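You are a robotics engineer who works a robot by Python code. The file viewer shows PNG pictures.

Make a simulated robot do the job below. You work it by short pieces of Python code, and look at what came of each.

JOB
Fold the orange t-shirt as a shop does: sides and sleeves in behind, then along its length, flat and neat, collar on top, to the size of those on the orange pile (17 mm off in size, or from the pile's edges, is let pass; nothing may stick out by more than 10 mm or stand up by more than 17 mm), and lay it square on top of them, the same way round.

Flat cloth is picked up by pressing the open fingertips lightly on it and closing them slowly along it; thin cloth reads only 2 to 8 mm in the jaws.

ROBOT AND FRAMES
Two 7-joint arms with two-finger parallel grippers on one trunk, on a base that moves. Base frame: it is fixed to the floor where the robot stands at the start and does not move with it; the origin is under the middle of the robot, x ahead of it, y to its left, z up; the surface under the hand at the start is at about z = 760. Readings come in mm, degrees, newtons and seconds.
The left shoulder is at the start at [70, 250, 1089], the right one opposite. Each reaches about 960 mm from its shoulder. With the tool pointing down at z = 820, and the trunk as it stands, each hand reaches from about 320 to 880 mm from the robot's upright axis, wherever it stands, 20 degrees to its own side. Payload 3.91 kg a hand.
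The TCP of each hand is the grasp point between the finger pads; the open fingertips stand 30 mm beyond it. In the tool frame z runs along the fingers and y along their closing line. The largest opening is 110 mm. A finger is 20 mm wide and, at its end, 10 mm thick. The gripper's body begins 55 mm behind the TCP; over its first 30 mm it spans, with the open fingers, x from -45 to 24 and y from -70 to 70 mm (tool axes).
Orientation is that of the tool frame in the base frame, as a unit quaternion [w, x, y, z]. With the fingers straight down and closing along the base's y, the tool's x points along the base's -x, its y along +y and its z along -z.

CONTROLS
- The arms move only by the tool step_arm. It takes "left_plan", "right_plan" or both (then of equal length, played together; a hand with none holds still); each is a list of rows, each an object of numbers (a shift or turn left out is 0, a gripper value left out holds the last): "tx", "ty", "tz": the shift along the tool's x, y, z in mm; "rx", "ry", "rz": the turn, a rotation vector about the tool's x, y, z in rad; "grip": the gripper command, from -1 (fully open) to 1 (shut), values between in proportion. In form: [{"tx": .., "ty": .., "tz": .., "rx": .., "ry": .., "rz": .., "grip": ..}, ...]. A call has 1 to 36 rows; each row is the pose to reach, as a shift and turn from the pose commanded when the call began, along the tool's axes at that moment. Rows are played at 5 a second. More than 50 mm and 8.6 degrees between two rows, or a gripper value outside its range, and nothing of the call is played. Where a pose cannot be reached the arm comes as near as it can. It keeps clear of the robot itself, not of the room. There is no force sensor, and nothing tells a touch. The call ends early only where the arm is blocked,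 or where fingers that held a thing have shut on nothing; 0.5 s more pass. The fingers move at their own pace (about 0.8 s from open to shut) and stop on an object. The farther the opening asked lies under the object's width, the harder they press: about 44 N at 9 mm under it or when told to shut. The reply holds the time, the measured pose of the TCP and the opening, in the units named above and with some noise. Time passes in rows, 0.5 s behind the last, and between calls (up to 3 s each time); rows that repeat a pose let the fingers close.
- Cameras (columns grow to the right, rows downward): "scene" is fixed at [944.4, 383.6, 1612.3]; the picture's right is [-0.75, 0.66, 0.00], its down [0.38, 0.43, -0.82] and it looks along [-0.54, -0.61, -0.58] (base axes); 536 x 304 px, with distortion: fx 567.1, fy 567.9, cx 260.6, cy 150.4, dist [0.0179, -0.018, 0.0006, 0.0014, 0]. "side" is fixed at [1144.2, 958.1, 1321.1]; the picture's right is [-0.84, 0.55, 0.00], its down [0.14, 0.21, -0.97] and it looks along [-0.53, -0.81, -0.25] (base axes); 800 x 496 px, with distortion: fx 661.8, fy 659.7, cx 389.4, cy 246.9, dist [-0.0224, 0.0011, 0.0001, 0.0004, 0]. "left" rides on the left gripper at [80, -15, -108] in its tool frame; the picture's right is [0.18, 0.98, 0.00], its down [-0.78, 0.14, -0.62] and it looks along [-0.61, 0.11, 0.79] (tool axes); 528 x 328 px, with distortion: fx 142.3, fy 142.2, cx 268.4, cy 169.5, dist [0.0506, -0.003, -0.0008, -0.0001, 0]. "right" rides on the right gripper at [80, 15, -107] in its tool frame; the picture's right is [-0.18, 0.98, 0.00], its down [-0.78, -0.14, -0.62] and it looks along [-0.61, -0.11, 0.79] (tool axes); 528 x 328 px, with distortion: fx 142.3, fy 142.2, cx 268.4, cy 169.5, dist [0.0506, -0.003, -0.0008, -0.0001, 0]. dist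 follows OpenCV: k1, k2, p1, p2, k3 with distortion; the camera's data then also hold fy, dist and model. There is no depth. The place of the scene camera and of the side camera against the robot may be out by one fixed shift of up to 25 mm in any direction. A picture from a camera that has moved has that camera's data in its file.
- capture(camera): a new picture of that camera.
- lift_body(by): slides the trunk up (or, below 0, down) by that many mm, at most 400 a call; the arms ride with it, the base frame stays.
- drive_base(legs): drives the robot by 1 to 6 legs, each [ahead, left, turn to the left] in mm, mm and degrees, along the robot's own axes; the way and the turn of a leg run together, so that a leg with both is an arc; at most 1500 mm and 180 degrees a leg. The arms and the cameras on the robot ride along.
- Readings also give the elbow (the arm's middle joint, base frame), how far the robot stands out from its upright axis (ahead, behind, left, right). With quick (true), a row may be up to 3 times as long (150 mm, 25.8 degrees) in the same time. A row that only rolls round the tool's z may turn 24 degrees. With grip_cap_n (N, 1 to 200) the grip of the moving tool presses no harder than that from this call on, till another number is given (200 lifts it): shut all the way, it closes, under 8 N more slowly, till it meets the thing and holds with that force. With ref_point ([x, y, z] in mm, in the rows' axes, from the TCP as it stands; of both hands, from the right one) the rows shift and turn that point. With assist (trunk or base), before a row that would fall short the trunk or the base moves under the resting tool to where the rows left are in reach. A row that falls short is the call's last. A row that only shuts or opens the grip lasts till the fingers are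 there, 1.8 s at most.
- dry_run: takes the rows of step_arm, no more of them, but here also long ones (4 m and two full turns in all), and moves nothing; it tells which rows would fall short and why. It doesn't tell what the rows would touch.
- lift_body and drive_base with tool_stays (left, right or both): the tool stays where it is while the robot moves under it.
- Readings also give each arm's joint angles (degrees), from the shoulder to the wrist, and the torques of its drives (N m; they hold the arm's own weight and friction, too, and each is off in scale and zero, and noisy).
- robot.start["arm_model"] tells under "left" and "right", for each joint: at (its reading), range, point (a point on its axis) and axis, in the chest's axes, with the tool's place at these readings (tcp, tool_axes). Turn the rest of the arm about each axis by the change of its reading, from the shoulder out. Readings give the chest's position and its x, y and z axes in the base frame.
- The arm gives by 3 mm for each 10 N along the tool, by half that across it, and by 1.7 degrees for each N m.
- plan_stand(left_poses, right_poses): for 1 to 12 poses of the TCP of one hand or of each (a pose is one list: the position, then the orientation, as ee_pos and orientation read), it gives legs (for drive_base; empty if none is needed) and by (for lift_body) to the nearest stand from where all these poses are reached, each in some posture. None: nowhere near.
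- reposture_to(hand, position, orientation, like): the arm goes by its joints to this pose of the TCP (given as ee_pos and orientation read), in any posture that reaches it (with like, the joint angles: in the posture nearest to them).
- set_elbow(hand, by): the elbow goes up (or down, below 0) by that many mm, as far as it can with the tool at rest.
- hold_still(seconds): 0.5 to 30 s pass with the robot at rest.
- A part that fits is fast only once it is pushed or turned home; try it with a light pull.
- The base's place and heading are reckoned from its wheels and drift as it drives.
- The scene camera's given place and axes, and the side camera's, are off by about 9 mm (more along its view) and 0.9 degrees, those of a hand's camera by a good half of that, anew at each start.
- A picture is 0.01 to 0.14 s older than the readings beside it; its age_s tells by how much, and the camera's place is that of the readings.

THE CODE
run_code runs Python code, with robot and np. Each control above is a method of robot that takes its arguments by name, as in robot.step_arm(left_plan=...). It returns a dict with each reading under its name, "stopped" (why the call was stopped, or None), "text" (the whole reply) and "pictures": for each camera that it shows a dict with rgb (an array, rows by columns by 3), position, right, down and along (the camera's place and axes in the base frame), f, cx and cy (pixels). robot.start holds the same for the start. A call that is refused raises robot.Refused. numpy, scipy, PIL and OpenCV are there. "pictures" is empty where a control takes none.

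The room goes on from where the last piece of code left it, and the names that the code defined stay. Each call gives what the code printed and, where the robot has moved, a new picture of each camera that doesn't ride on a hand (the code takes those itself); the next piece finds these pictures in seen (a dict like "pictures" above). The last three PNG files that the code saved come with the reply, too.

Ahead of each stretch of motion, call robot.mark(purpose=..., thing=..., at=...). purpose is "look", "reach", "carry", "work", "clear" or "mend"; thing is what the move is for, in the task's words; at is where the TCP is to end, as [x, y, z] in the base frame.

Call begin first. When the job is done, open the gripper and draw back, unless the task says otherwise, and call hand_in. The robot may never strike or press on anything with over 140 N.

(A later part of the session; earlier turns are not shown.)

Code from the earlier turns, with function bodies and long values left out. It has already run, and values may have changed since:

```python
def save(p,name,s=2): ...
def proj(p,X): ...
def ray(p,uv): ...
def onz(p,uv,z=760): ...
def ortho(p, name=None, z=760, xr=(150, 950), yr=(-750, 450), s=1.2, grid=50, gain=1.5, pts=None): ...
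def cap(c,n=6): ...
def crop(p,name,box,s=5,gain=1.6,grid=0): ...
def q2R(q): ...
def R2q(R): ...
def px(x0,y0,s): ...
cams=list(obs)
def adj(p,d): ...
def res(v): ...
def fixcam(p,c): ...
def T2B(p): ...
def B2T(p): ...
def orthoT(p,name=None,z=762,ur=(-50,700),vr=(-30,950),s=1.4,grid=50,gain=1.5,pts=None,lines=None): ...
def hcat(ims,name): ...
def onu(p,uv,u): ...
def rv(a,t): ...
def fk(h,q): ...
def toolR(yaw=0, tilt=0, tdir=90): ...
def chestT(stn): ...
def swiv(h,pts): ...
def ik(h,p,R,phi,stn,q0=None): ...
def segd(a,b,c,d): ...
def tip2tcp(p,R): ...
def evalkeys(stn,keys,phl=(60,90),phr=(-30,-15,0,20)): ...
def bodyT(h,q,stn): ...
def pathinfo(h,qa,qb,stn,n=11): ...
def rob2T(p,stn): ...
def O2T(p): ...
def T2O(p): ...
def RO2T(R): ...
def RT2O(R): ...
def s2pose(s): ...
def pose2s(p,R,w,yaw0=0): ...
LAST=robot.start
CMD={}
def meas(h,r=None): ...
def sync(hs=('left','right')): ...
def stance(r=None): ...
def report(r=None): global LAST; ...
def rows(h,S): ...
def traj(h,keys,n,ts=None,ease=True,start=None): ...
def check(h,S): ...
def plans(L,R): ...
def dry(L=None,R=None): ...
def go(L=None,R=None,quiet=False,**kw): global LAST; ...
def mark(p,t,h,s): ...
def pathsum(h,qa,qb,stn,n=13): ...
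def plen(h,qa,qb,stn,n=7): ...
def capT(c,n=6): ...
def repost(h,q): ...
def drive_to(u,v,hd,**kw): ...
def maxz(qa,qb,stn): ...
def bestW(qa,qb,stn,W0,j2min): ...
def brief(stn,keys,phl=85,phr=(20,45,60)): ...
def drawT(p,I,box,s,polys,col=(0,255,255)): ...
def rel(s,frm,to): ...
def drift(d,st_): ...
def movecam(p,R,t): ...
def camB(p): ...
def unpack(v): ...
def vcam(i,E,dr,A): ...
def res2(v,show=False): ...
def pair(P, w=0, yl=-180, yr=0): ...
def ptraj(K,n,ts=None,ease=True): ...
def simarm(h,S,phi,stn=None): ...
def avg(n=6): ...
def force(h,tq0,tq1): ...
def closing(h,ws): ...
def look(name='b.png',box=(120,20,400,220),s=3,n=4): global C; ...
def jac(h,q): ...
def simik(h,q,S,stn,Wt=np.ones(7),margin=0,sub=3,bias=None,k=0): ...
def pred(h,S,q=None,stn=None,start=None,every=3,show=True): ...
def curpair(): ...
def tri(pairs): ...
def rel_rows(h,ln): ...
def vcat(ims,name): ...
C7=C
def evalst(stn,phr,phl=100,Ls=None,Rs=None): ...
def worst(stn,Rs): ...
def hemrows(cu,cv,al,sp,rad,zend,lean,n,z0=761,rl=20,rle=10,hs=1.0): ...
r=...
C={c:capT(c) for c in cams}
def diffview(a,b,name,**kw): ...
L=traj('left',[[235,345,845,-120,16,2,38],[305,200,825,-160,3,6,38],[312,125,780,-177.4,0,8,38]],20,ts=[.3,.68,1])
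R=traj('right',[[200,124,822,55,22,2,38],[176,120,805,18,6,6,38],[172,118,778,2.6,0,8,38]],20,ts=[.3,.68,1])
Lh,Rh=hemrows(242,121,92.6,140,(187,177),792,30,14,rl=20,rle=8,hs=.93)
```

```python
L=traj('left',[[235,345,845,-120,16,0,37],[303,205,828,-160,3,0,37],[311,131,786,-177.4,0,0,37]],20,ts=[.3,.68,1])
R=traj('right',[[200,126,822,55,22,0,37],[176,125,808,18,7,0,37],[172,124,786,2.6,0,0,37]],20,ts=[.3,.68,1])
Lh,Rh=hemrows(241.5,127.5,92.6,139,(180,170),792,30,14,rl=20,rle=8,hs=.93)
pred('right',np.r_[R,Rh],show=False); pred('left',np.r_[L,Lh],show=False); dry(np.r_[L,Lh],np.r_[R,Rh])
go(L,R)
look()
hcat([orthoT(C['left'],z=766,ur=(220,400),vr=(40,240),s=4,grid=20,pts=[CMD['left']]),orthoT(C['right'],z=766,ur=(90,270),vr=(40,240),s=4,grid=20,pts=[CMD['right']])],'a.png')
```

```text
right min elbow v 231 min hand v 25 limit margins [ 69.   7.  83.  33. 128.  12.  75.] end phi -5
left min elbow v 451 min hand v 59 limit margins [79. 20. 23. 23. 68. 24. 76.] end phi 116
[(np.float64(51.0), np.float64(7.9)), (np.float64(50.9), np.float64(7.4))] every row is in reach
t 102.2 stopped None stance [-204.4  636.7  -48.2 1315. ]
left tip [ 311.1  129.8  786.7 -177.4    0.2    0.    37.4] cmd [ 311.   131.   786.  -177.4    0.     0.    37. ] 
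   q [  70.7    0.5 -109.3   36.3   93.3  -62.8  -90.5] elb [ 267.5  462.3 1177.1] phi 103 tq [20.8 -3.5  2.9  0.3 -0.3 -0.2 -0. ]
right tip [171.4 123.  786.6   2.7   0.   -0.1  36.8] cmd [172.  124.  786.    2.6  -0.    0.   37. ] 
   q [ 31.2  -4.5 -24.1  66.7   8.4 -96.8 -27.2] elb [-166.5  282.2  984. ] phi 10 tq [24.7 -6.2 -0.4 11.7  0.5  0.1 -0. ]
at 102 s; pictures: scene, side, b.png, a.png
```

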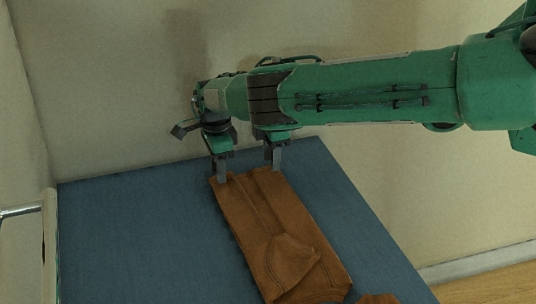

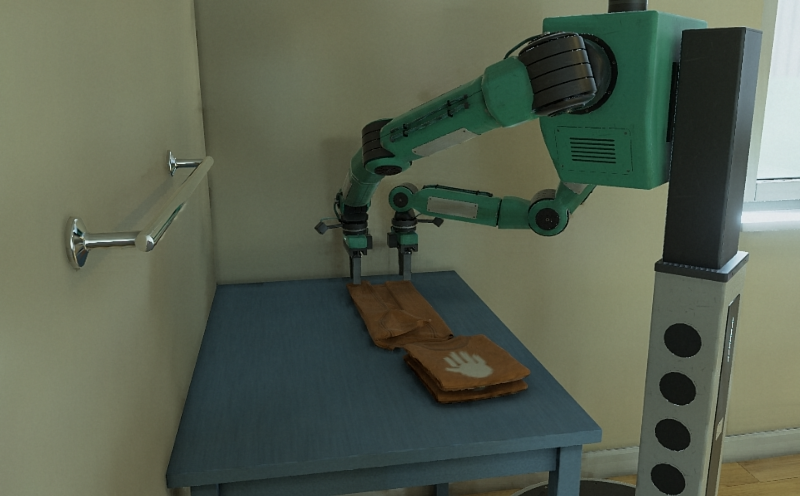

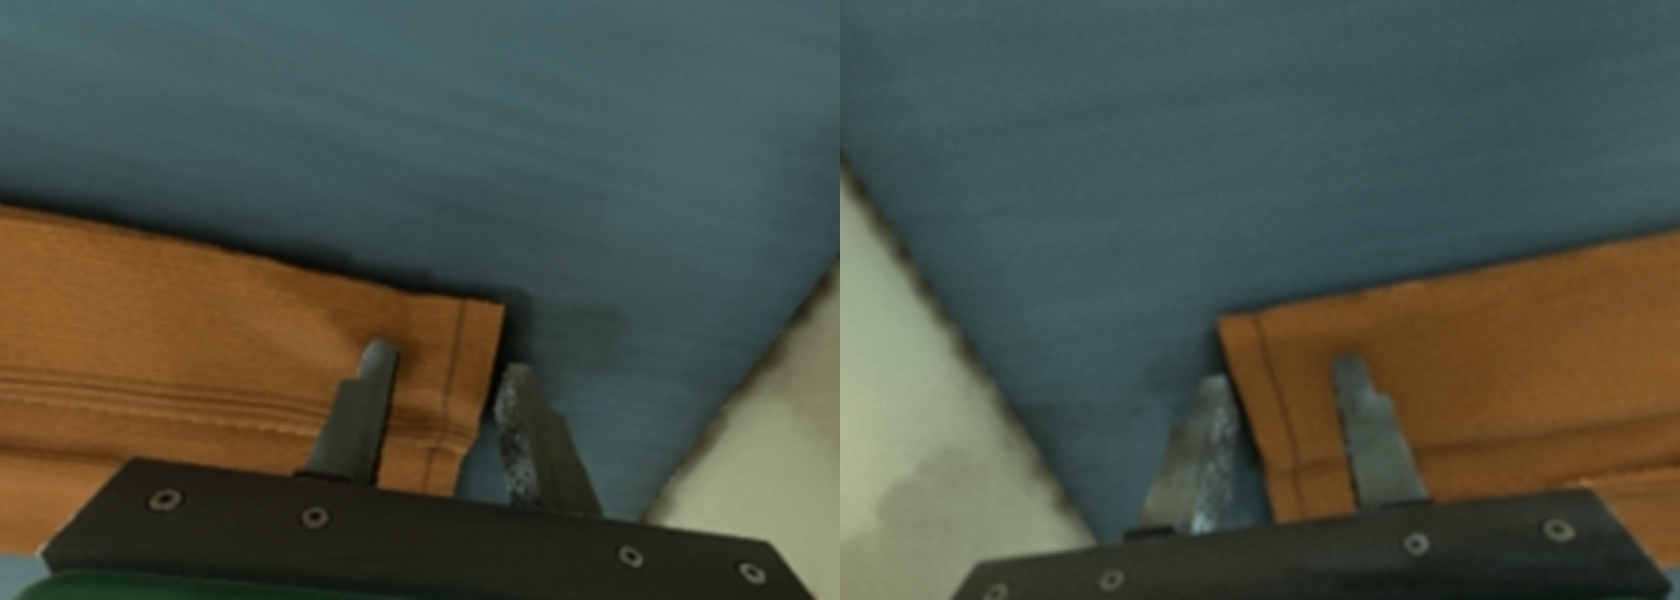

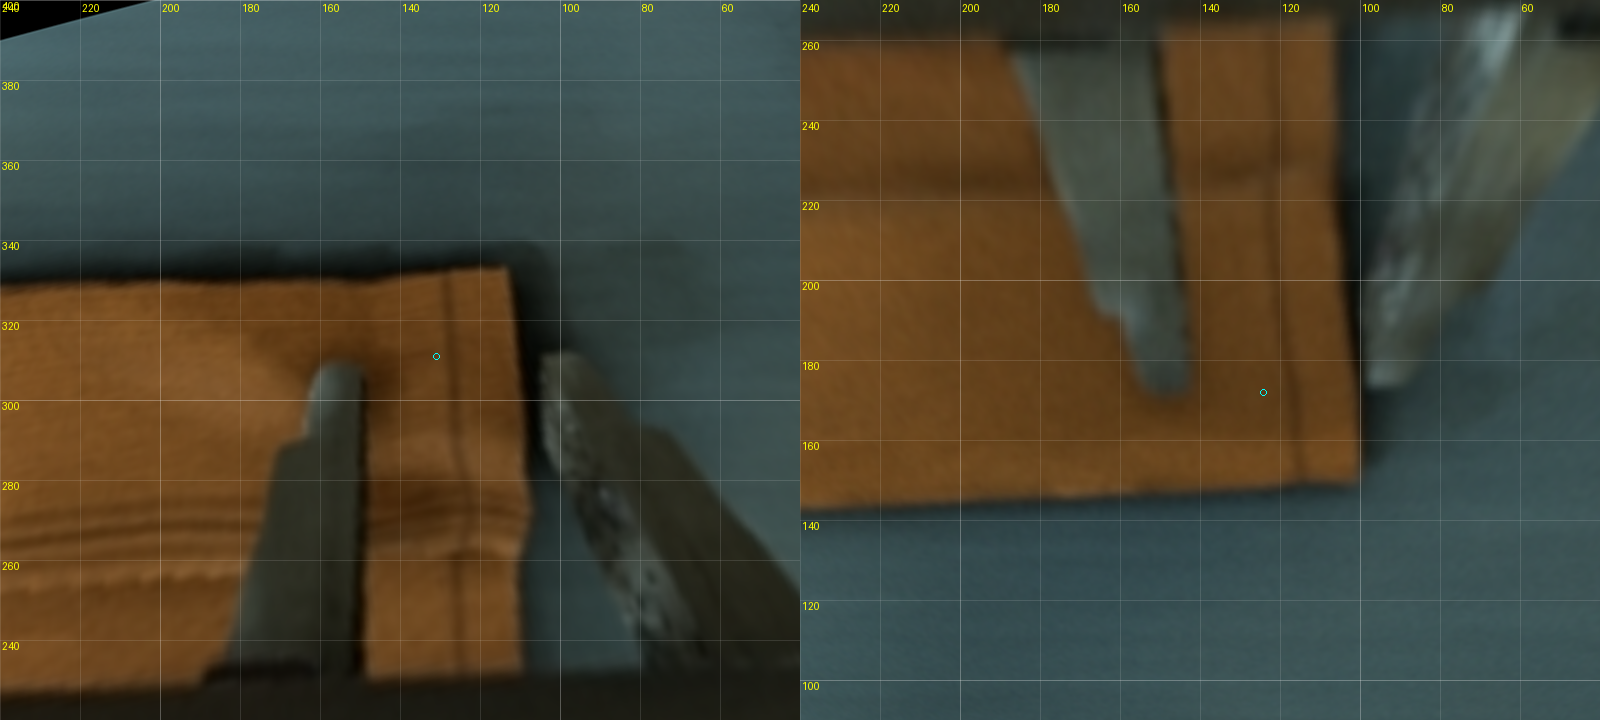

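```python
TQ0={h:np.array(LAST[h+'_joint torques']) for h in('left','right')}
L=traj('left',[[311,137.5,774,-177.4,0,0,37],[311,137.5,761.5,-177.4,0,0,37]],6,ts=[.5,1]); R=traj('right',[[172,127.5,774,2.6,0,0,37],[172,127.5,761,2.6,0,0,37]],6,ts=[.5,1])
go(L,R)
for h in('left','right'): print(h,force(h,TQ0[h],LAST[h+'_joint torques']))
look()
```

```text
t 104.0 stopped None stance [-204.4  636.7  -48.2 1315.3]
left tip [ 310.8  136.3  765.8 -177.5    0.3    0.1   34.2] cmd [ 311.   137.5  761.5 -177.4    0.     0.    37. ] 
   q [  68.2   -0.6 -108.7   32.8   92.6  -61.9  -92.6] elb [ 258.   461.7 1160.8] phi 102 tq [17.6 -2.7  2.   0.4 -0.3 -0.   0. ]
right tip [171.4 126.5 765.    2.8   0.1  -0.3  36.8] cmd [172.  127.5 761.    2.6   0.    0.   37. ] 
   q [ 30.7  -4.8 -24.5  63.7   8.1 -93.3 -27.2] elb [-167.   285.4  982.9] phi 10 tq [20.7 -6.  -0.5  8.8  0.4  0.1  0. ]
left [-0.4  0.2  5.3]
right [-1.2 -0.4  7.7]
at 104 s; pictures: scene, side, b.png
```

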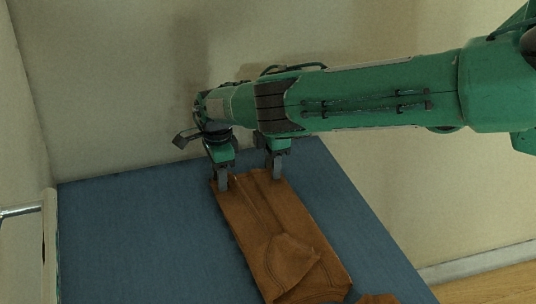

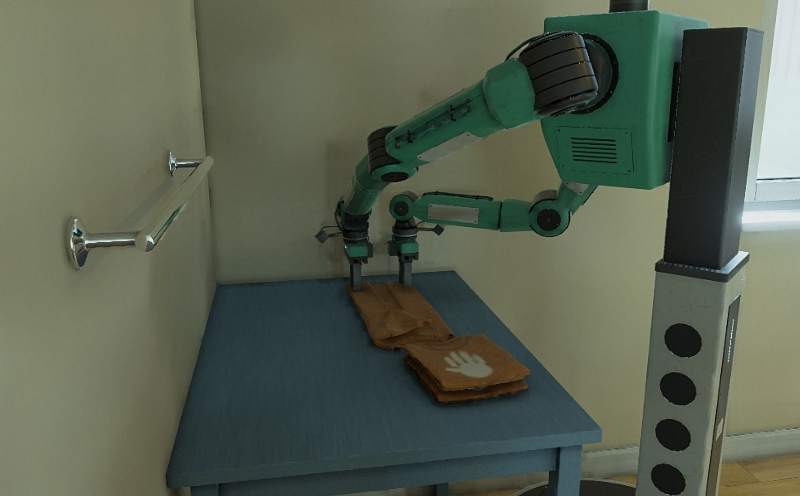

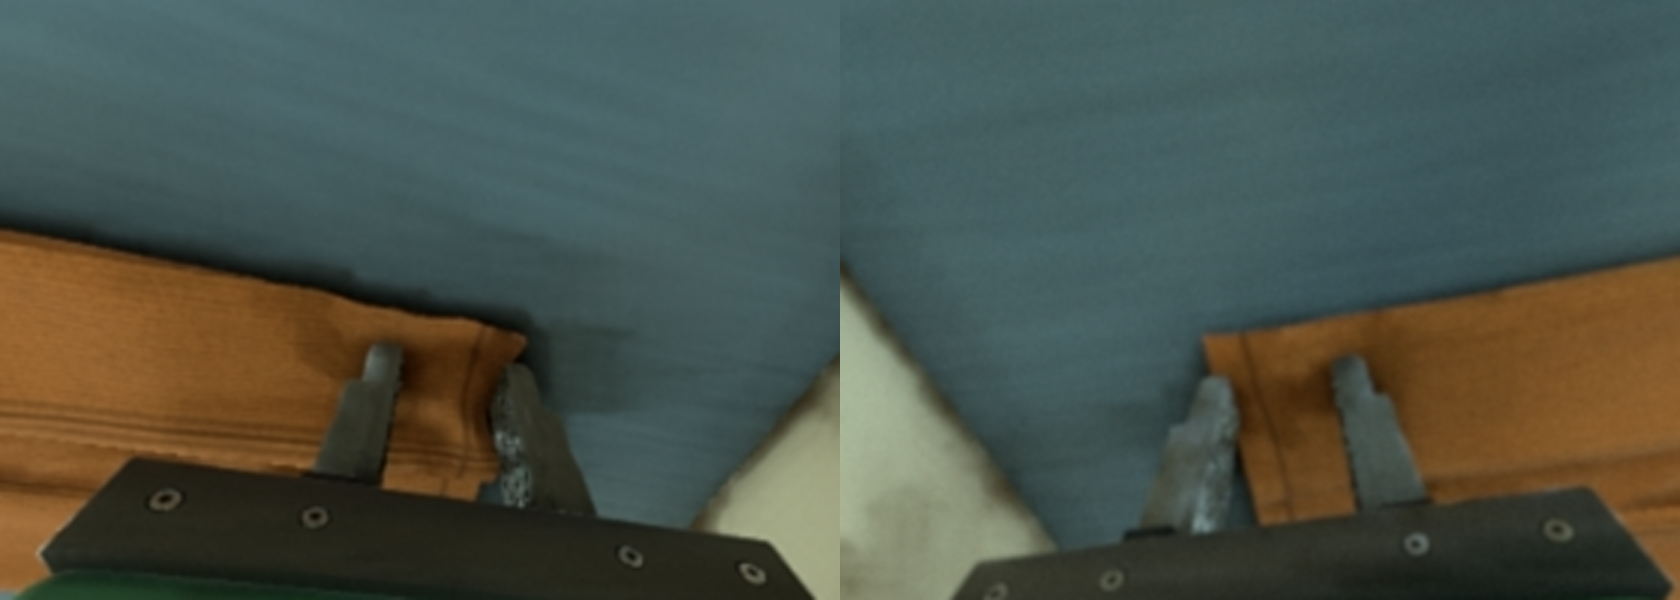

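```python
ws=[28,21,14,0]
go(closing('left',ws),closing('right',ws))
look()
crop(C['side'],'c.png',(335,255,465,360),11)
i1=orthoT(C['side'],z=768,ur=(100,380),vr=(50,600),s=2.6,grid=20); i2=orthoT(C['scene'],z=768,ur=(100,380),vr=(50,600),s=2.6,grid=20); vcat([i1,i2],'a.png')
```

```text
t 110.3 stopped None stance [-204.4  636.7  -48.2 1315.2]
left tip [ 310.5  136.3  765.9 -177.6    0.1    0.1    4.6] cmd [ 311.   137.5  761.5 -177.4    0.     0.     0. ] 
   q [  68.2   -0.6 -108.5   32.7   92.6  -61.9  -92.9] elb [ 258.   461.7 1160.8] phi 102 tq [17.2 -2.5  2.5  0.5 -0.4  0.   0.1]
right tip [171.9 126.5 765.9   2.4   0.3  -0.2   7. ] cmd [172.  127.5 761.    2.6   0.    0.    0. ] 
   q [ 30.8  -4.9 -24.3  63.8   8.2 -93.3 -26.9] elb [-167.   285.4  982.9] phi 10 tq [19.4 -5.1 -0.7  8.5  0.4  0.2  0. ]
at 112 s; pictures: scene, side, b.png, c.png, a.png
```

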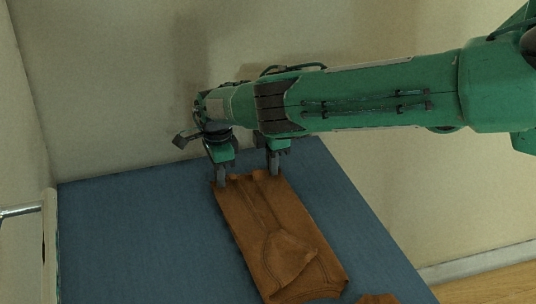

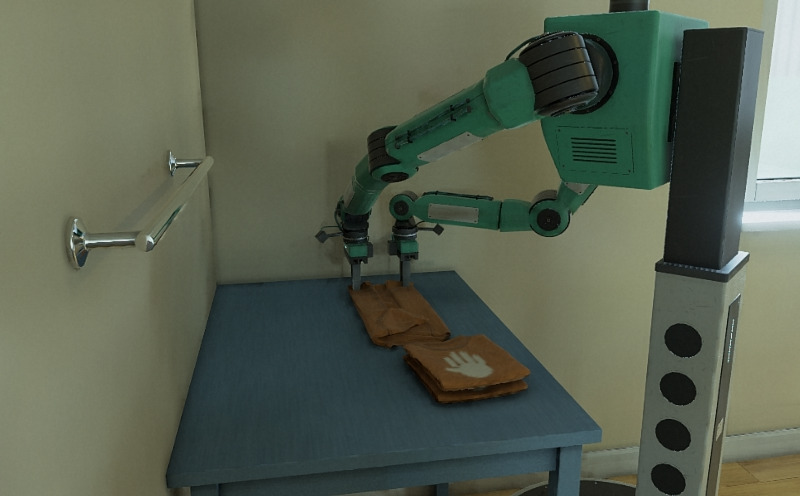

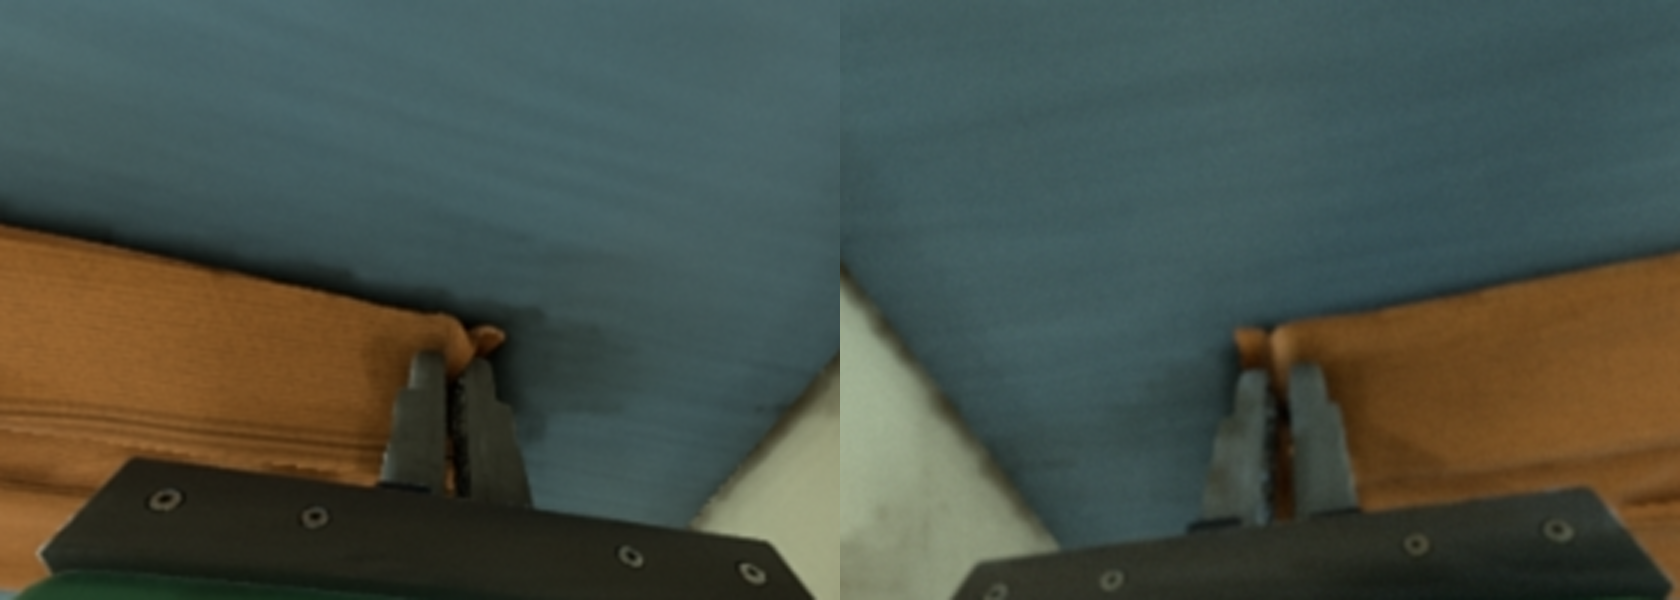

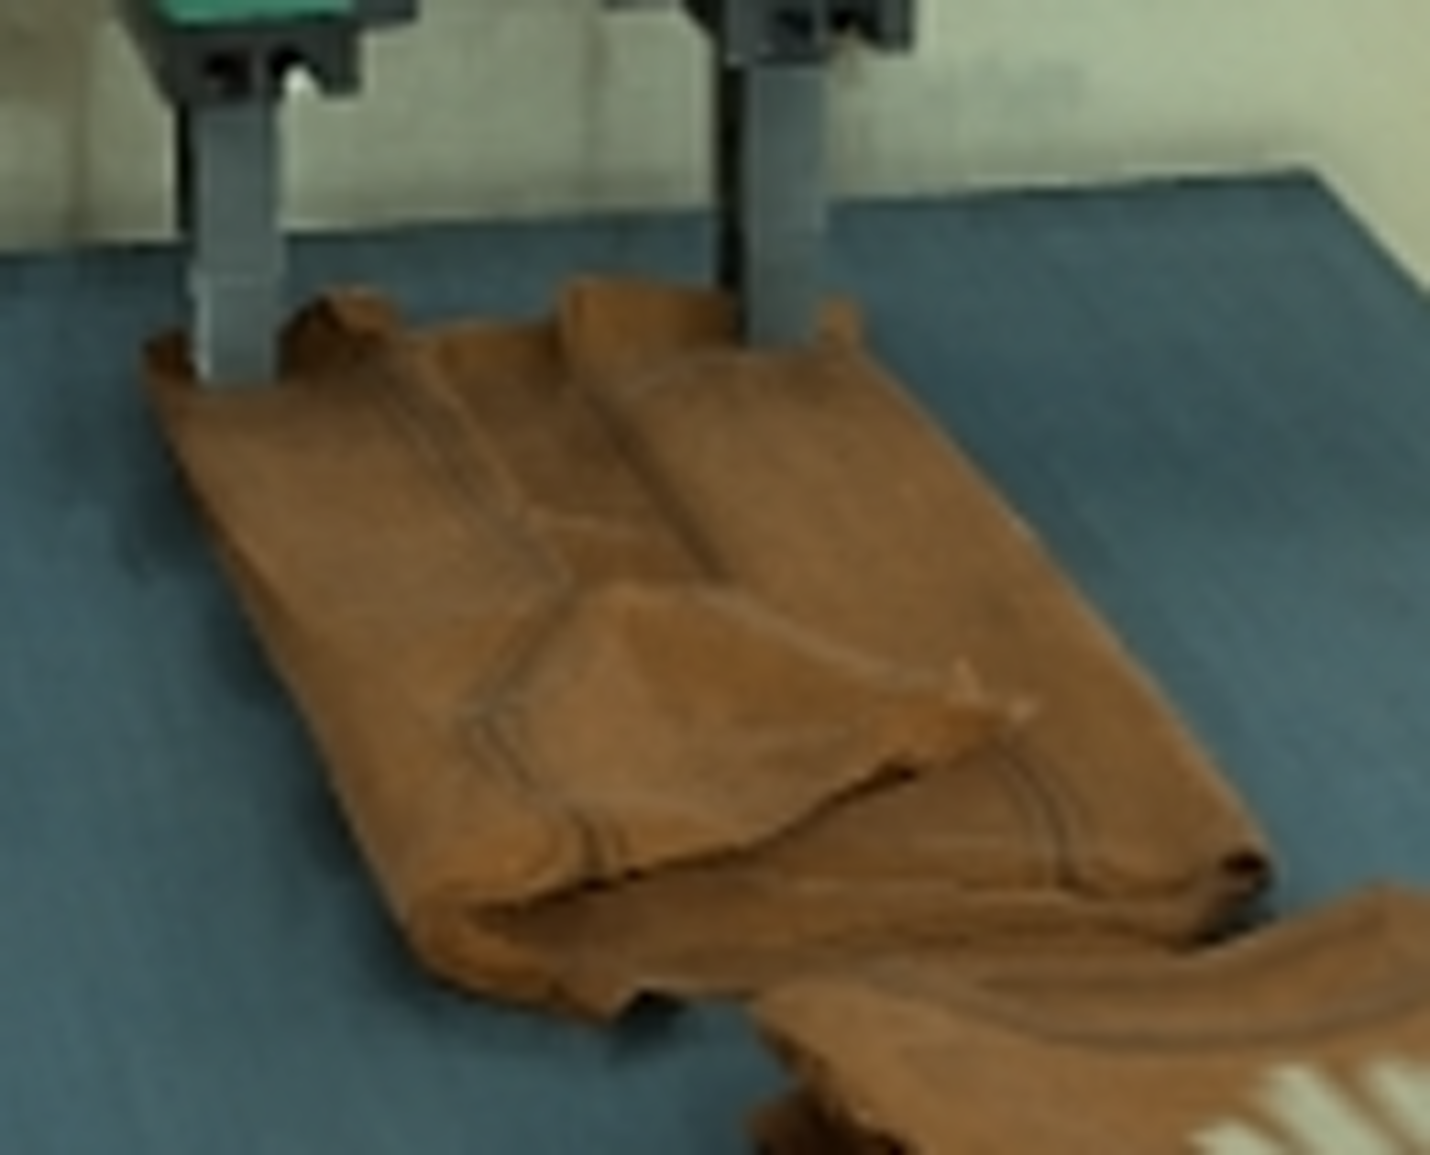

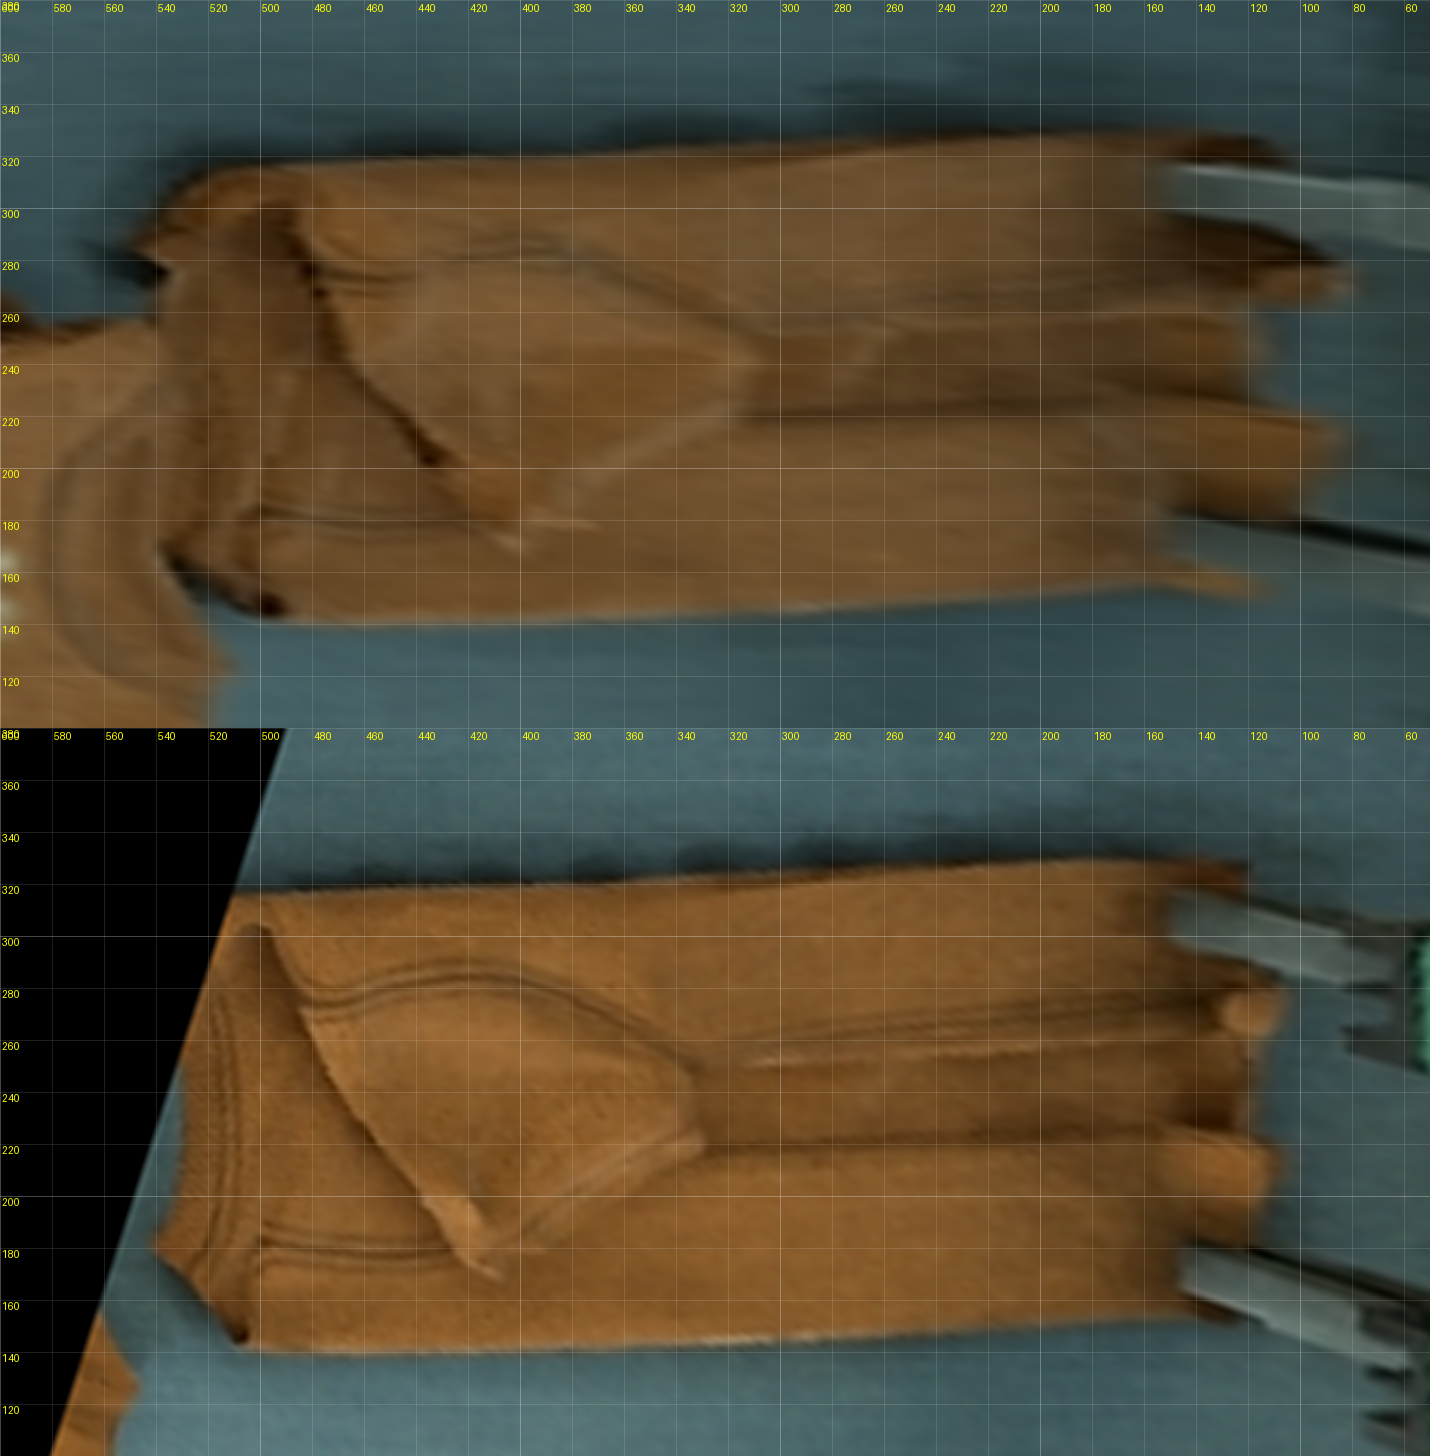

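```python
n=32
Lh,Rh=hemrows(241.5,132.5,92.3,139.3,(178,170),792,30,n,rl=15,rle=4,hs=.97)
w=np.linspace(0,1,n+1)[:,None]; w=3*w**2-2*w**3
Lh=Lh+(1-w)*(np.r_[CMD['left'][:6],0]-Lh[0]); Rh=Rh+(1-w)*(np.r_[CMD['right'][:6],0]-Rh[0])
Lh[:,1]-=4*w[:,0]; Rh[:,1]+=4*w[:,0]; Lh[:,2]+=4*w[:,0]
Lh,Rh=Lh[1:],Rh[1:]; print(Lh[-1],Rh[-1])
pred('right',Rh,every=5); pred('left',Lh,show=False); dry(Lh,Rh)
```

```text
[ 297.1  479.   796.  -177.7    1.2  -30.     0. ] [157.9 481.4 792.    2.3   5.2 -29.8   0. ]
r 0 [172. 129. 770.   3.   1.  -0.] [ 31.  -5. -24.  65.   9. -95. -27.] phi 9 elb [-166.  282.  984.] gv 56
r 5 [171. 152. 830.   3.   7.  -2.] [  26.   -4.  -24.   81.    8. -100.  -25.] phi 8 elb [-185.  297.  968.] gv 82
r 10 [169. 211. 898.   3.  13.  -9.] [  21.   -6.  -30.   99.    2. -105.  -19.] phi 7 elb [-199.  329.  953.] gv 144
r 15 [165. 308. 938.   2.  16. -17.] [  17.   -9.  -44.  108.  -12. -110.  -11.] phi 6 elb [-200.  374.  945.] gv 244
r 20 [161. 405. 909.   2.  16. -24.] [  11.  -12.  -59.  106.  -25. -108.   -2.] phi 4 elb [-213.  420.  937.] gv 344
r 25 [159. 462. 851.   2.  10. -29.] [   8.  -15.  -65.   93.  -31. -108.    5.] phi 1 elb [-210.  454.  940.] gv 402
r 30 [158. 480. 799.   2.   6. -30.] [   7.  -17.  -66.   84.  -31. -104.    9.] phi 0 elb [-207.  468.  943.] gv 422
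r 31 [158. 481. 792.   2.   5. -30.] [   7.  -17.  -66.   82.  -31. -104.   10.] phi -1 elb [-206.  469.  943.] gv 423
right min elbow v 282 min hand v 56 limit margins [ 73.   6.  81.  35. 133.   5. 145.] end phi -1
left min elbow v 464 min hand v 65 limit margins [82. 24. 30. 22. 71. 53. 80.] end phi 113
[(np.float64(22.8), np.float64(1.8)), (np.float64(23.2), np.float64(2.0))] every row is in reach
at 115 s; pictures: scene, side
```

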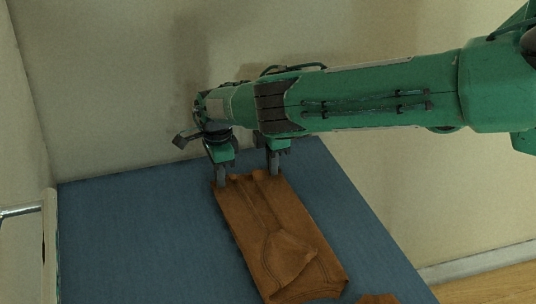

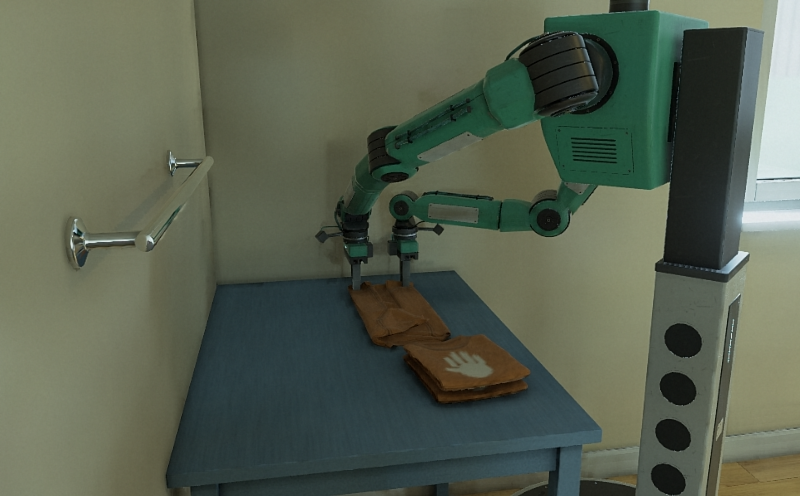

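```python
mark('work','orange t-shirt: fold along its length','right',Rh[-1])
go(Lh,Rh)
look(box=(60,0,470,260),s=2)
crop(C['side'],'c.png',(335,255,465,360),11)
i1=orthoT(C['side'],z=772,ur=(100,380),vr=(200,600),s=2.6,grid=20); i2=orthoT(C['scene'],z=772,ur=(100,380),vr=(200,600),s=2.6,grid=20); vcat([i1,i2],'a.png')
```

```text
t 124.7 stopped None stance [-204.4  636.7  -48.2 1315. ]
left tip [ 296.4  478.9  796.7 -177.9    1.2  -29.8    4.1] cmd [ 297.1  479.   796.  -177.7    1.2  -30.     0. ] 
   q [  64.2   62.9 -117.1  115.3   21.7  -30.2  -38. ] elb [ 406.3  853.3 1221. ] phi 114 tq [10.8  7.6  4.7  5.7 -0.5 -0.  -0. ]
right tip [157.5 481.3 793.4   2.3   5.1 -29.7   5.8] cmd [157.9 481.4 792.    2.3   5.2 -29.8   0. ] 
   q [  49.8  -15.  -109.7   82.5   32.4 -102.6   56.9] elb [ -61.8  287.9 1064. ] phi 68 tq [ 17.3 -11.5   5.    6.8   0.1  -0.4   0. ]
at 125 s; pictures: scene, side, b.png, c.png, a.png
```

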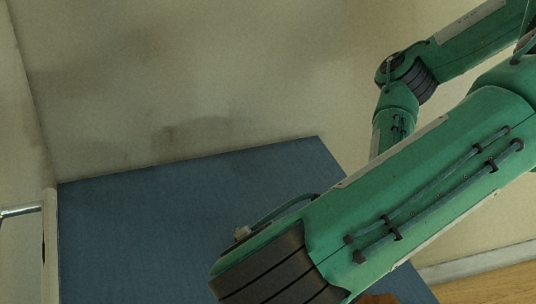

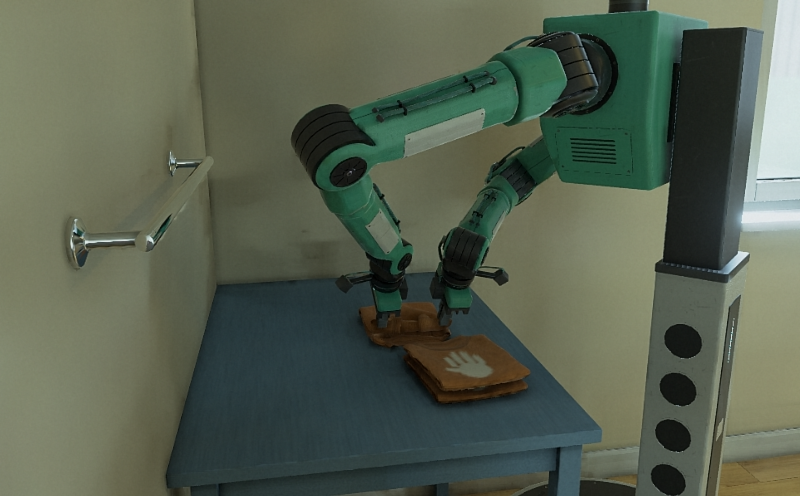

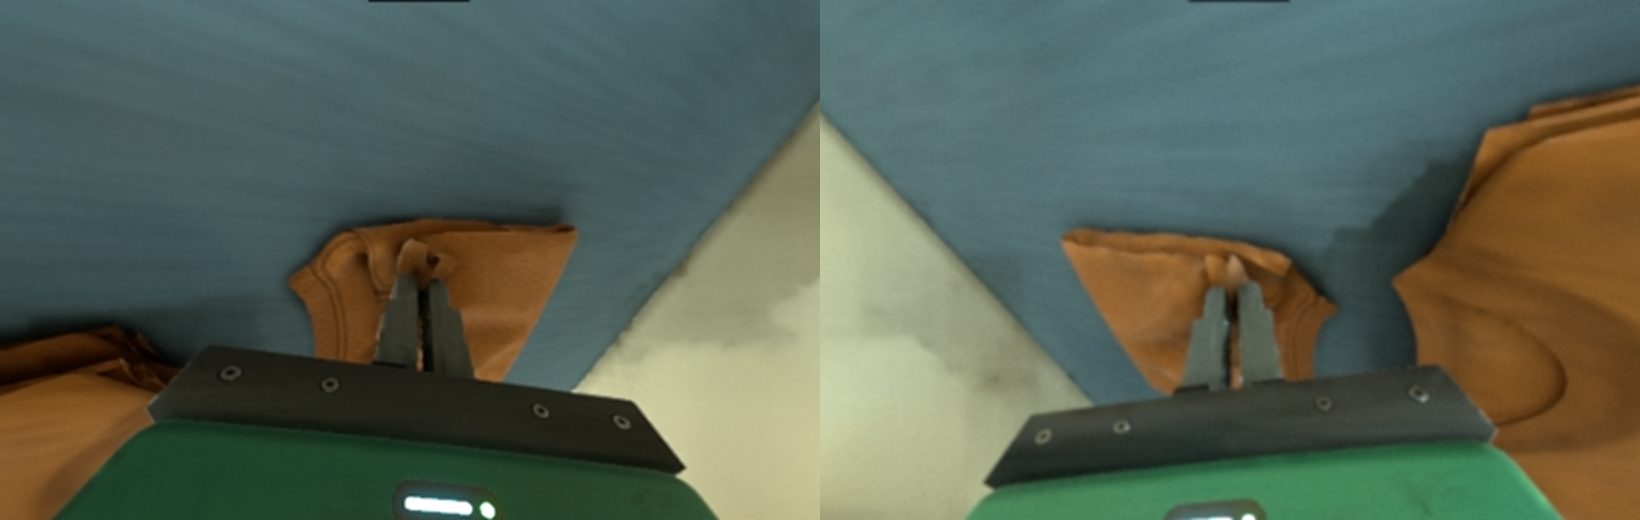

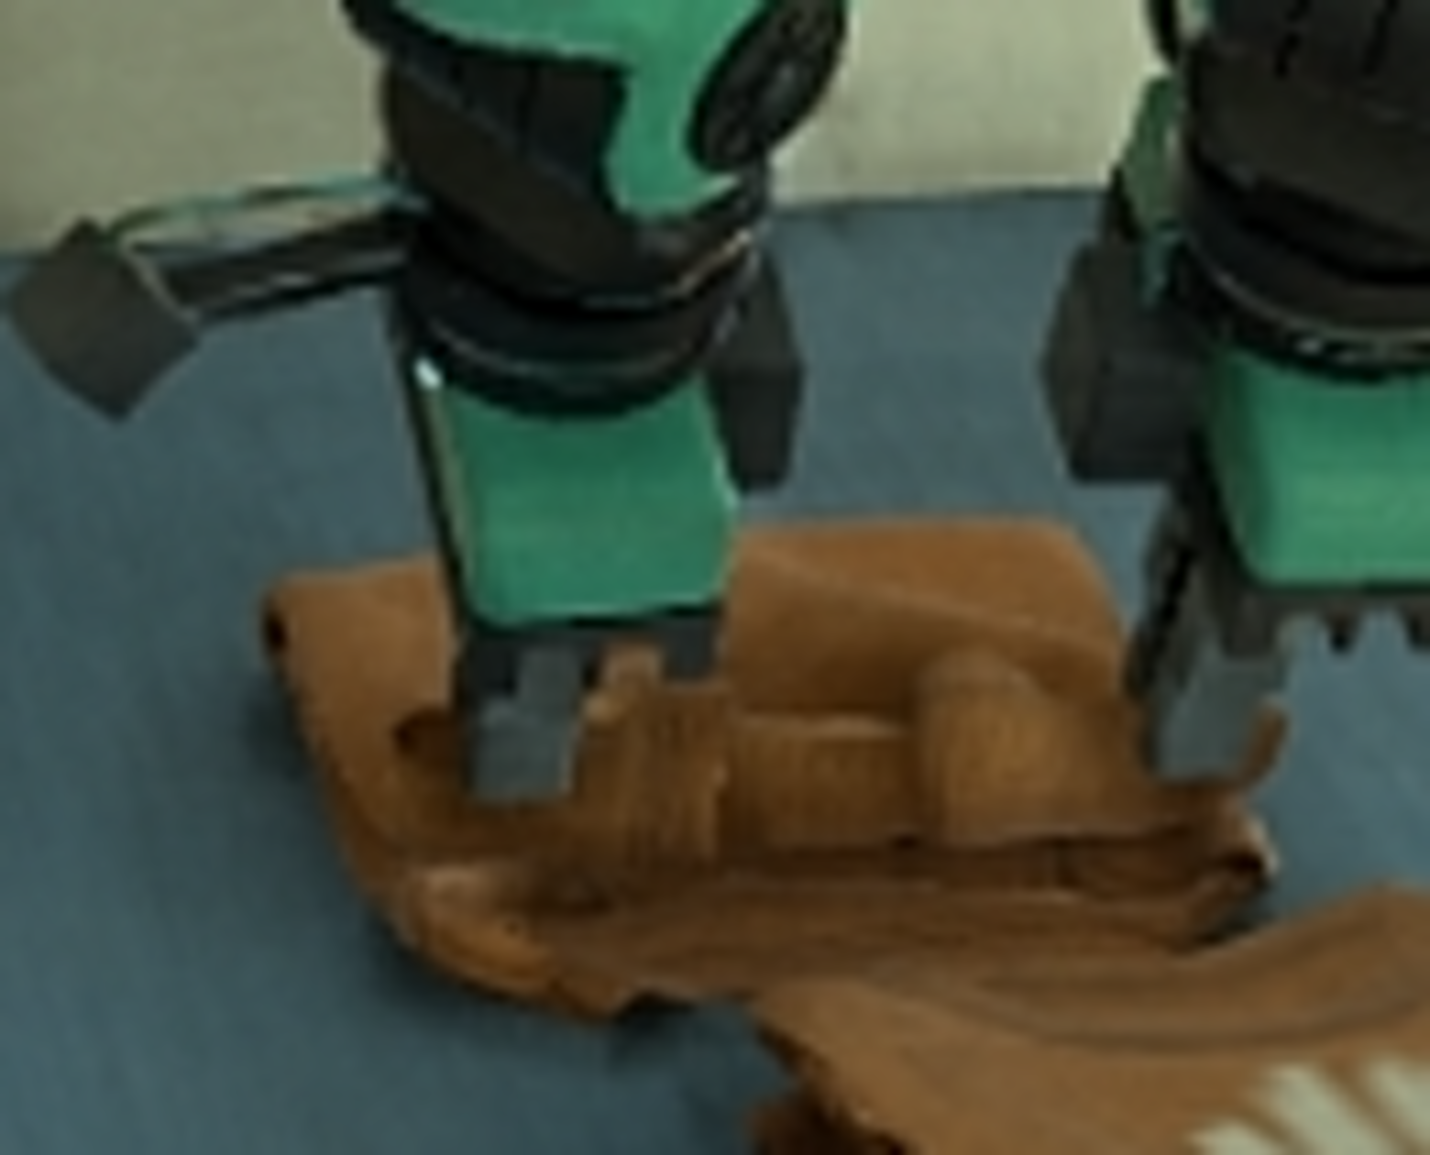

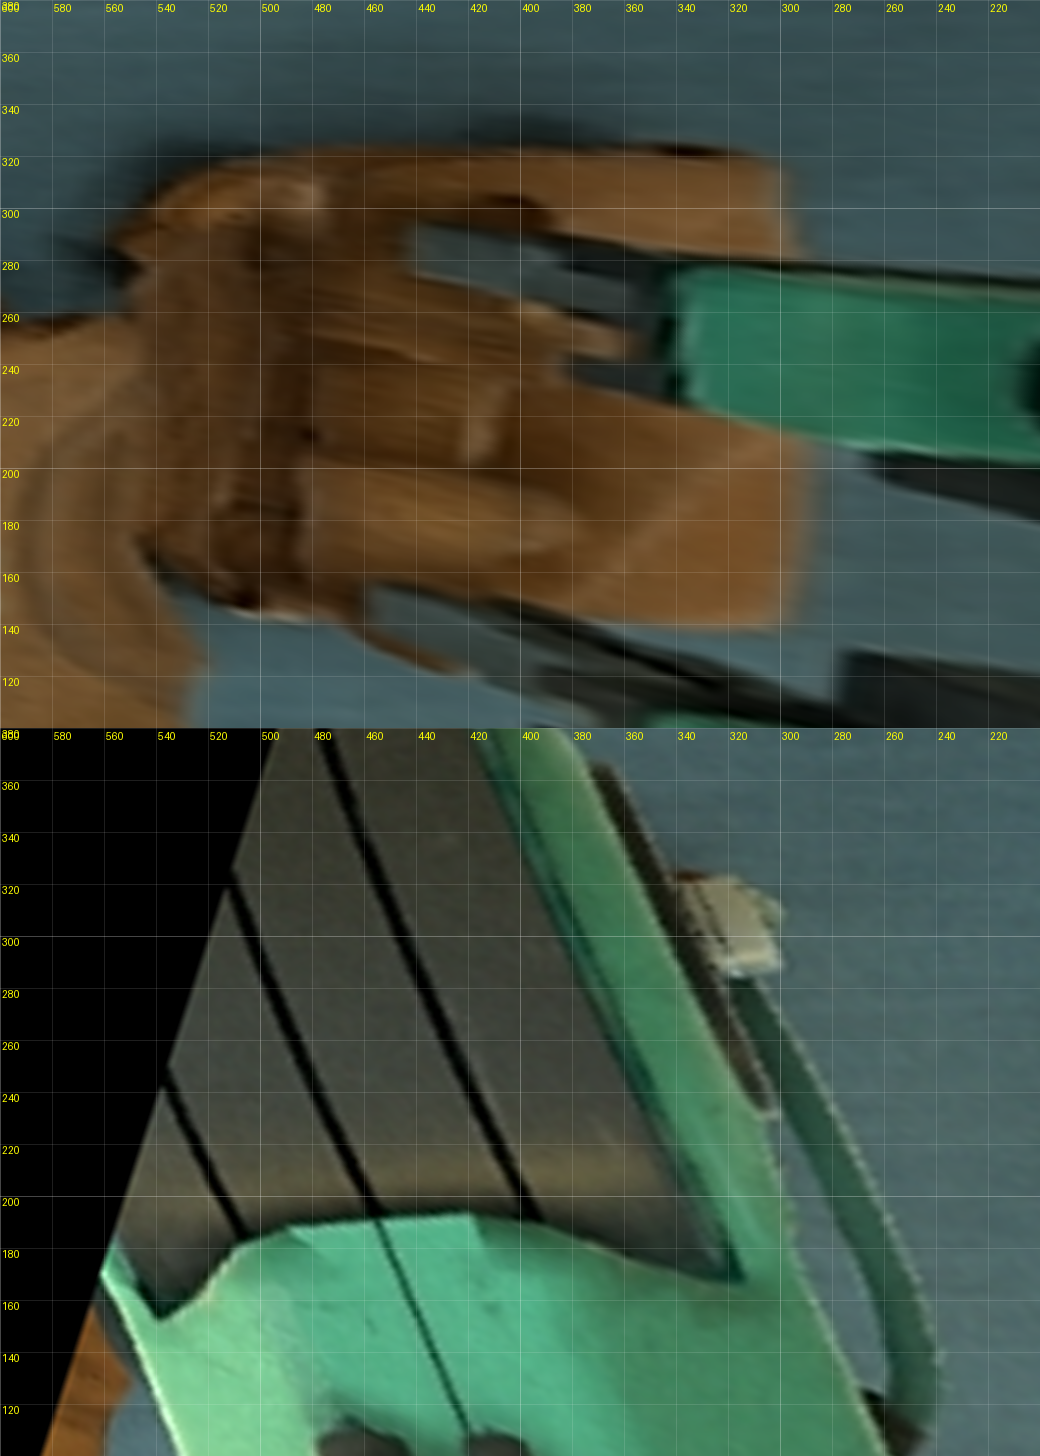

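```python
hcat([crop(C['left'],None,(190,95,370,200),4.5,gain=2,grid=20),crop(C['right'],None,(165,95,345,210),4.5,gain=2,grid=20)],'b.png')
vcat([orthoT(C['left'],z=775,ur=(200,360),vr=(260,600),s=3.5,grid=20,gain=2),orthoT(C['right'],z=775,ur=(100,260),vr=(260,600),s=3.5,grid=20,gain=2)],'a.png')
cs=px(335,255,11); cl=px(60,0,2)
print('far fold corner',tri([(C['side'],cs(268,618)),(C['left'],cl(574,231))]))
print('near fold corner',tri([(C['side'],cs(1070,540)),(C['right'],cl(1063-820,238))]))
print('far collar tip',tri([(C['side'],cs(610,1020)),(C['left'],cl(289,280))]))
print('near collar tip',B2T(onz(C['right'],[cl(1337-820,307)],764)))
```

```text
far fold corner (array([322. , 316.2, 768.1]), [array([-0.4,  0.1]), array([-0.2,  0.6])])
near fold corner (array([142.7, 321.2, 776.9]), [array([-0.2, -0.6]), array([ 0.9, -0.6])])
far collar tip (array([284.7, 537.1, 762. ]), [array([-1.1,  0.7]), array([0.6, 2.5])])
near collar tip [[174.1 529.8 764. ]]
at 125 s; pictures: b.png, a.png
```

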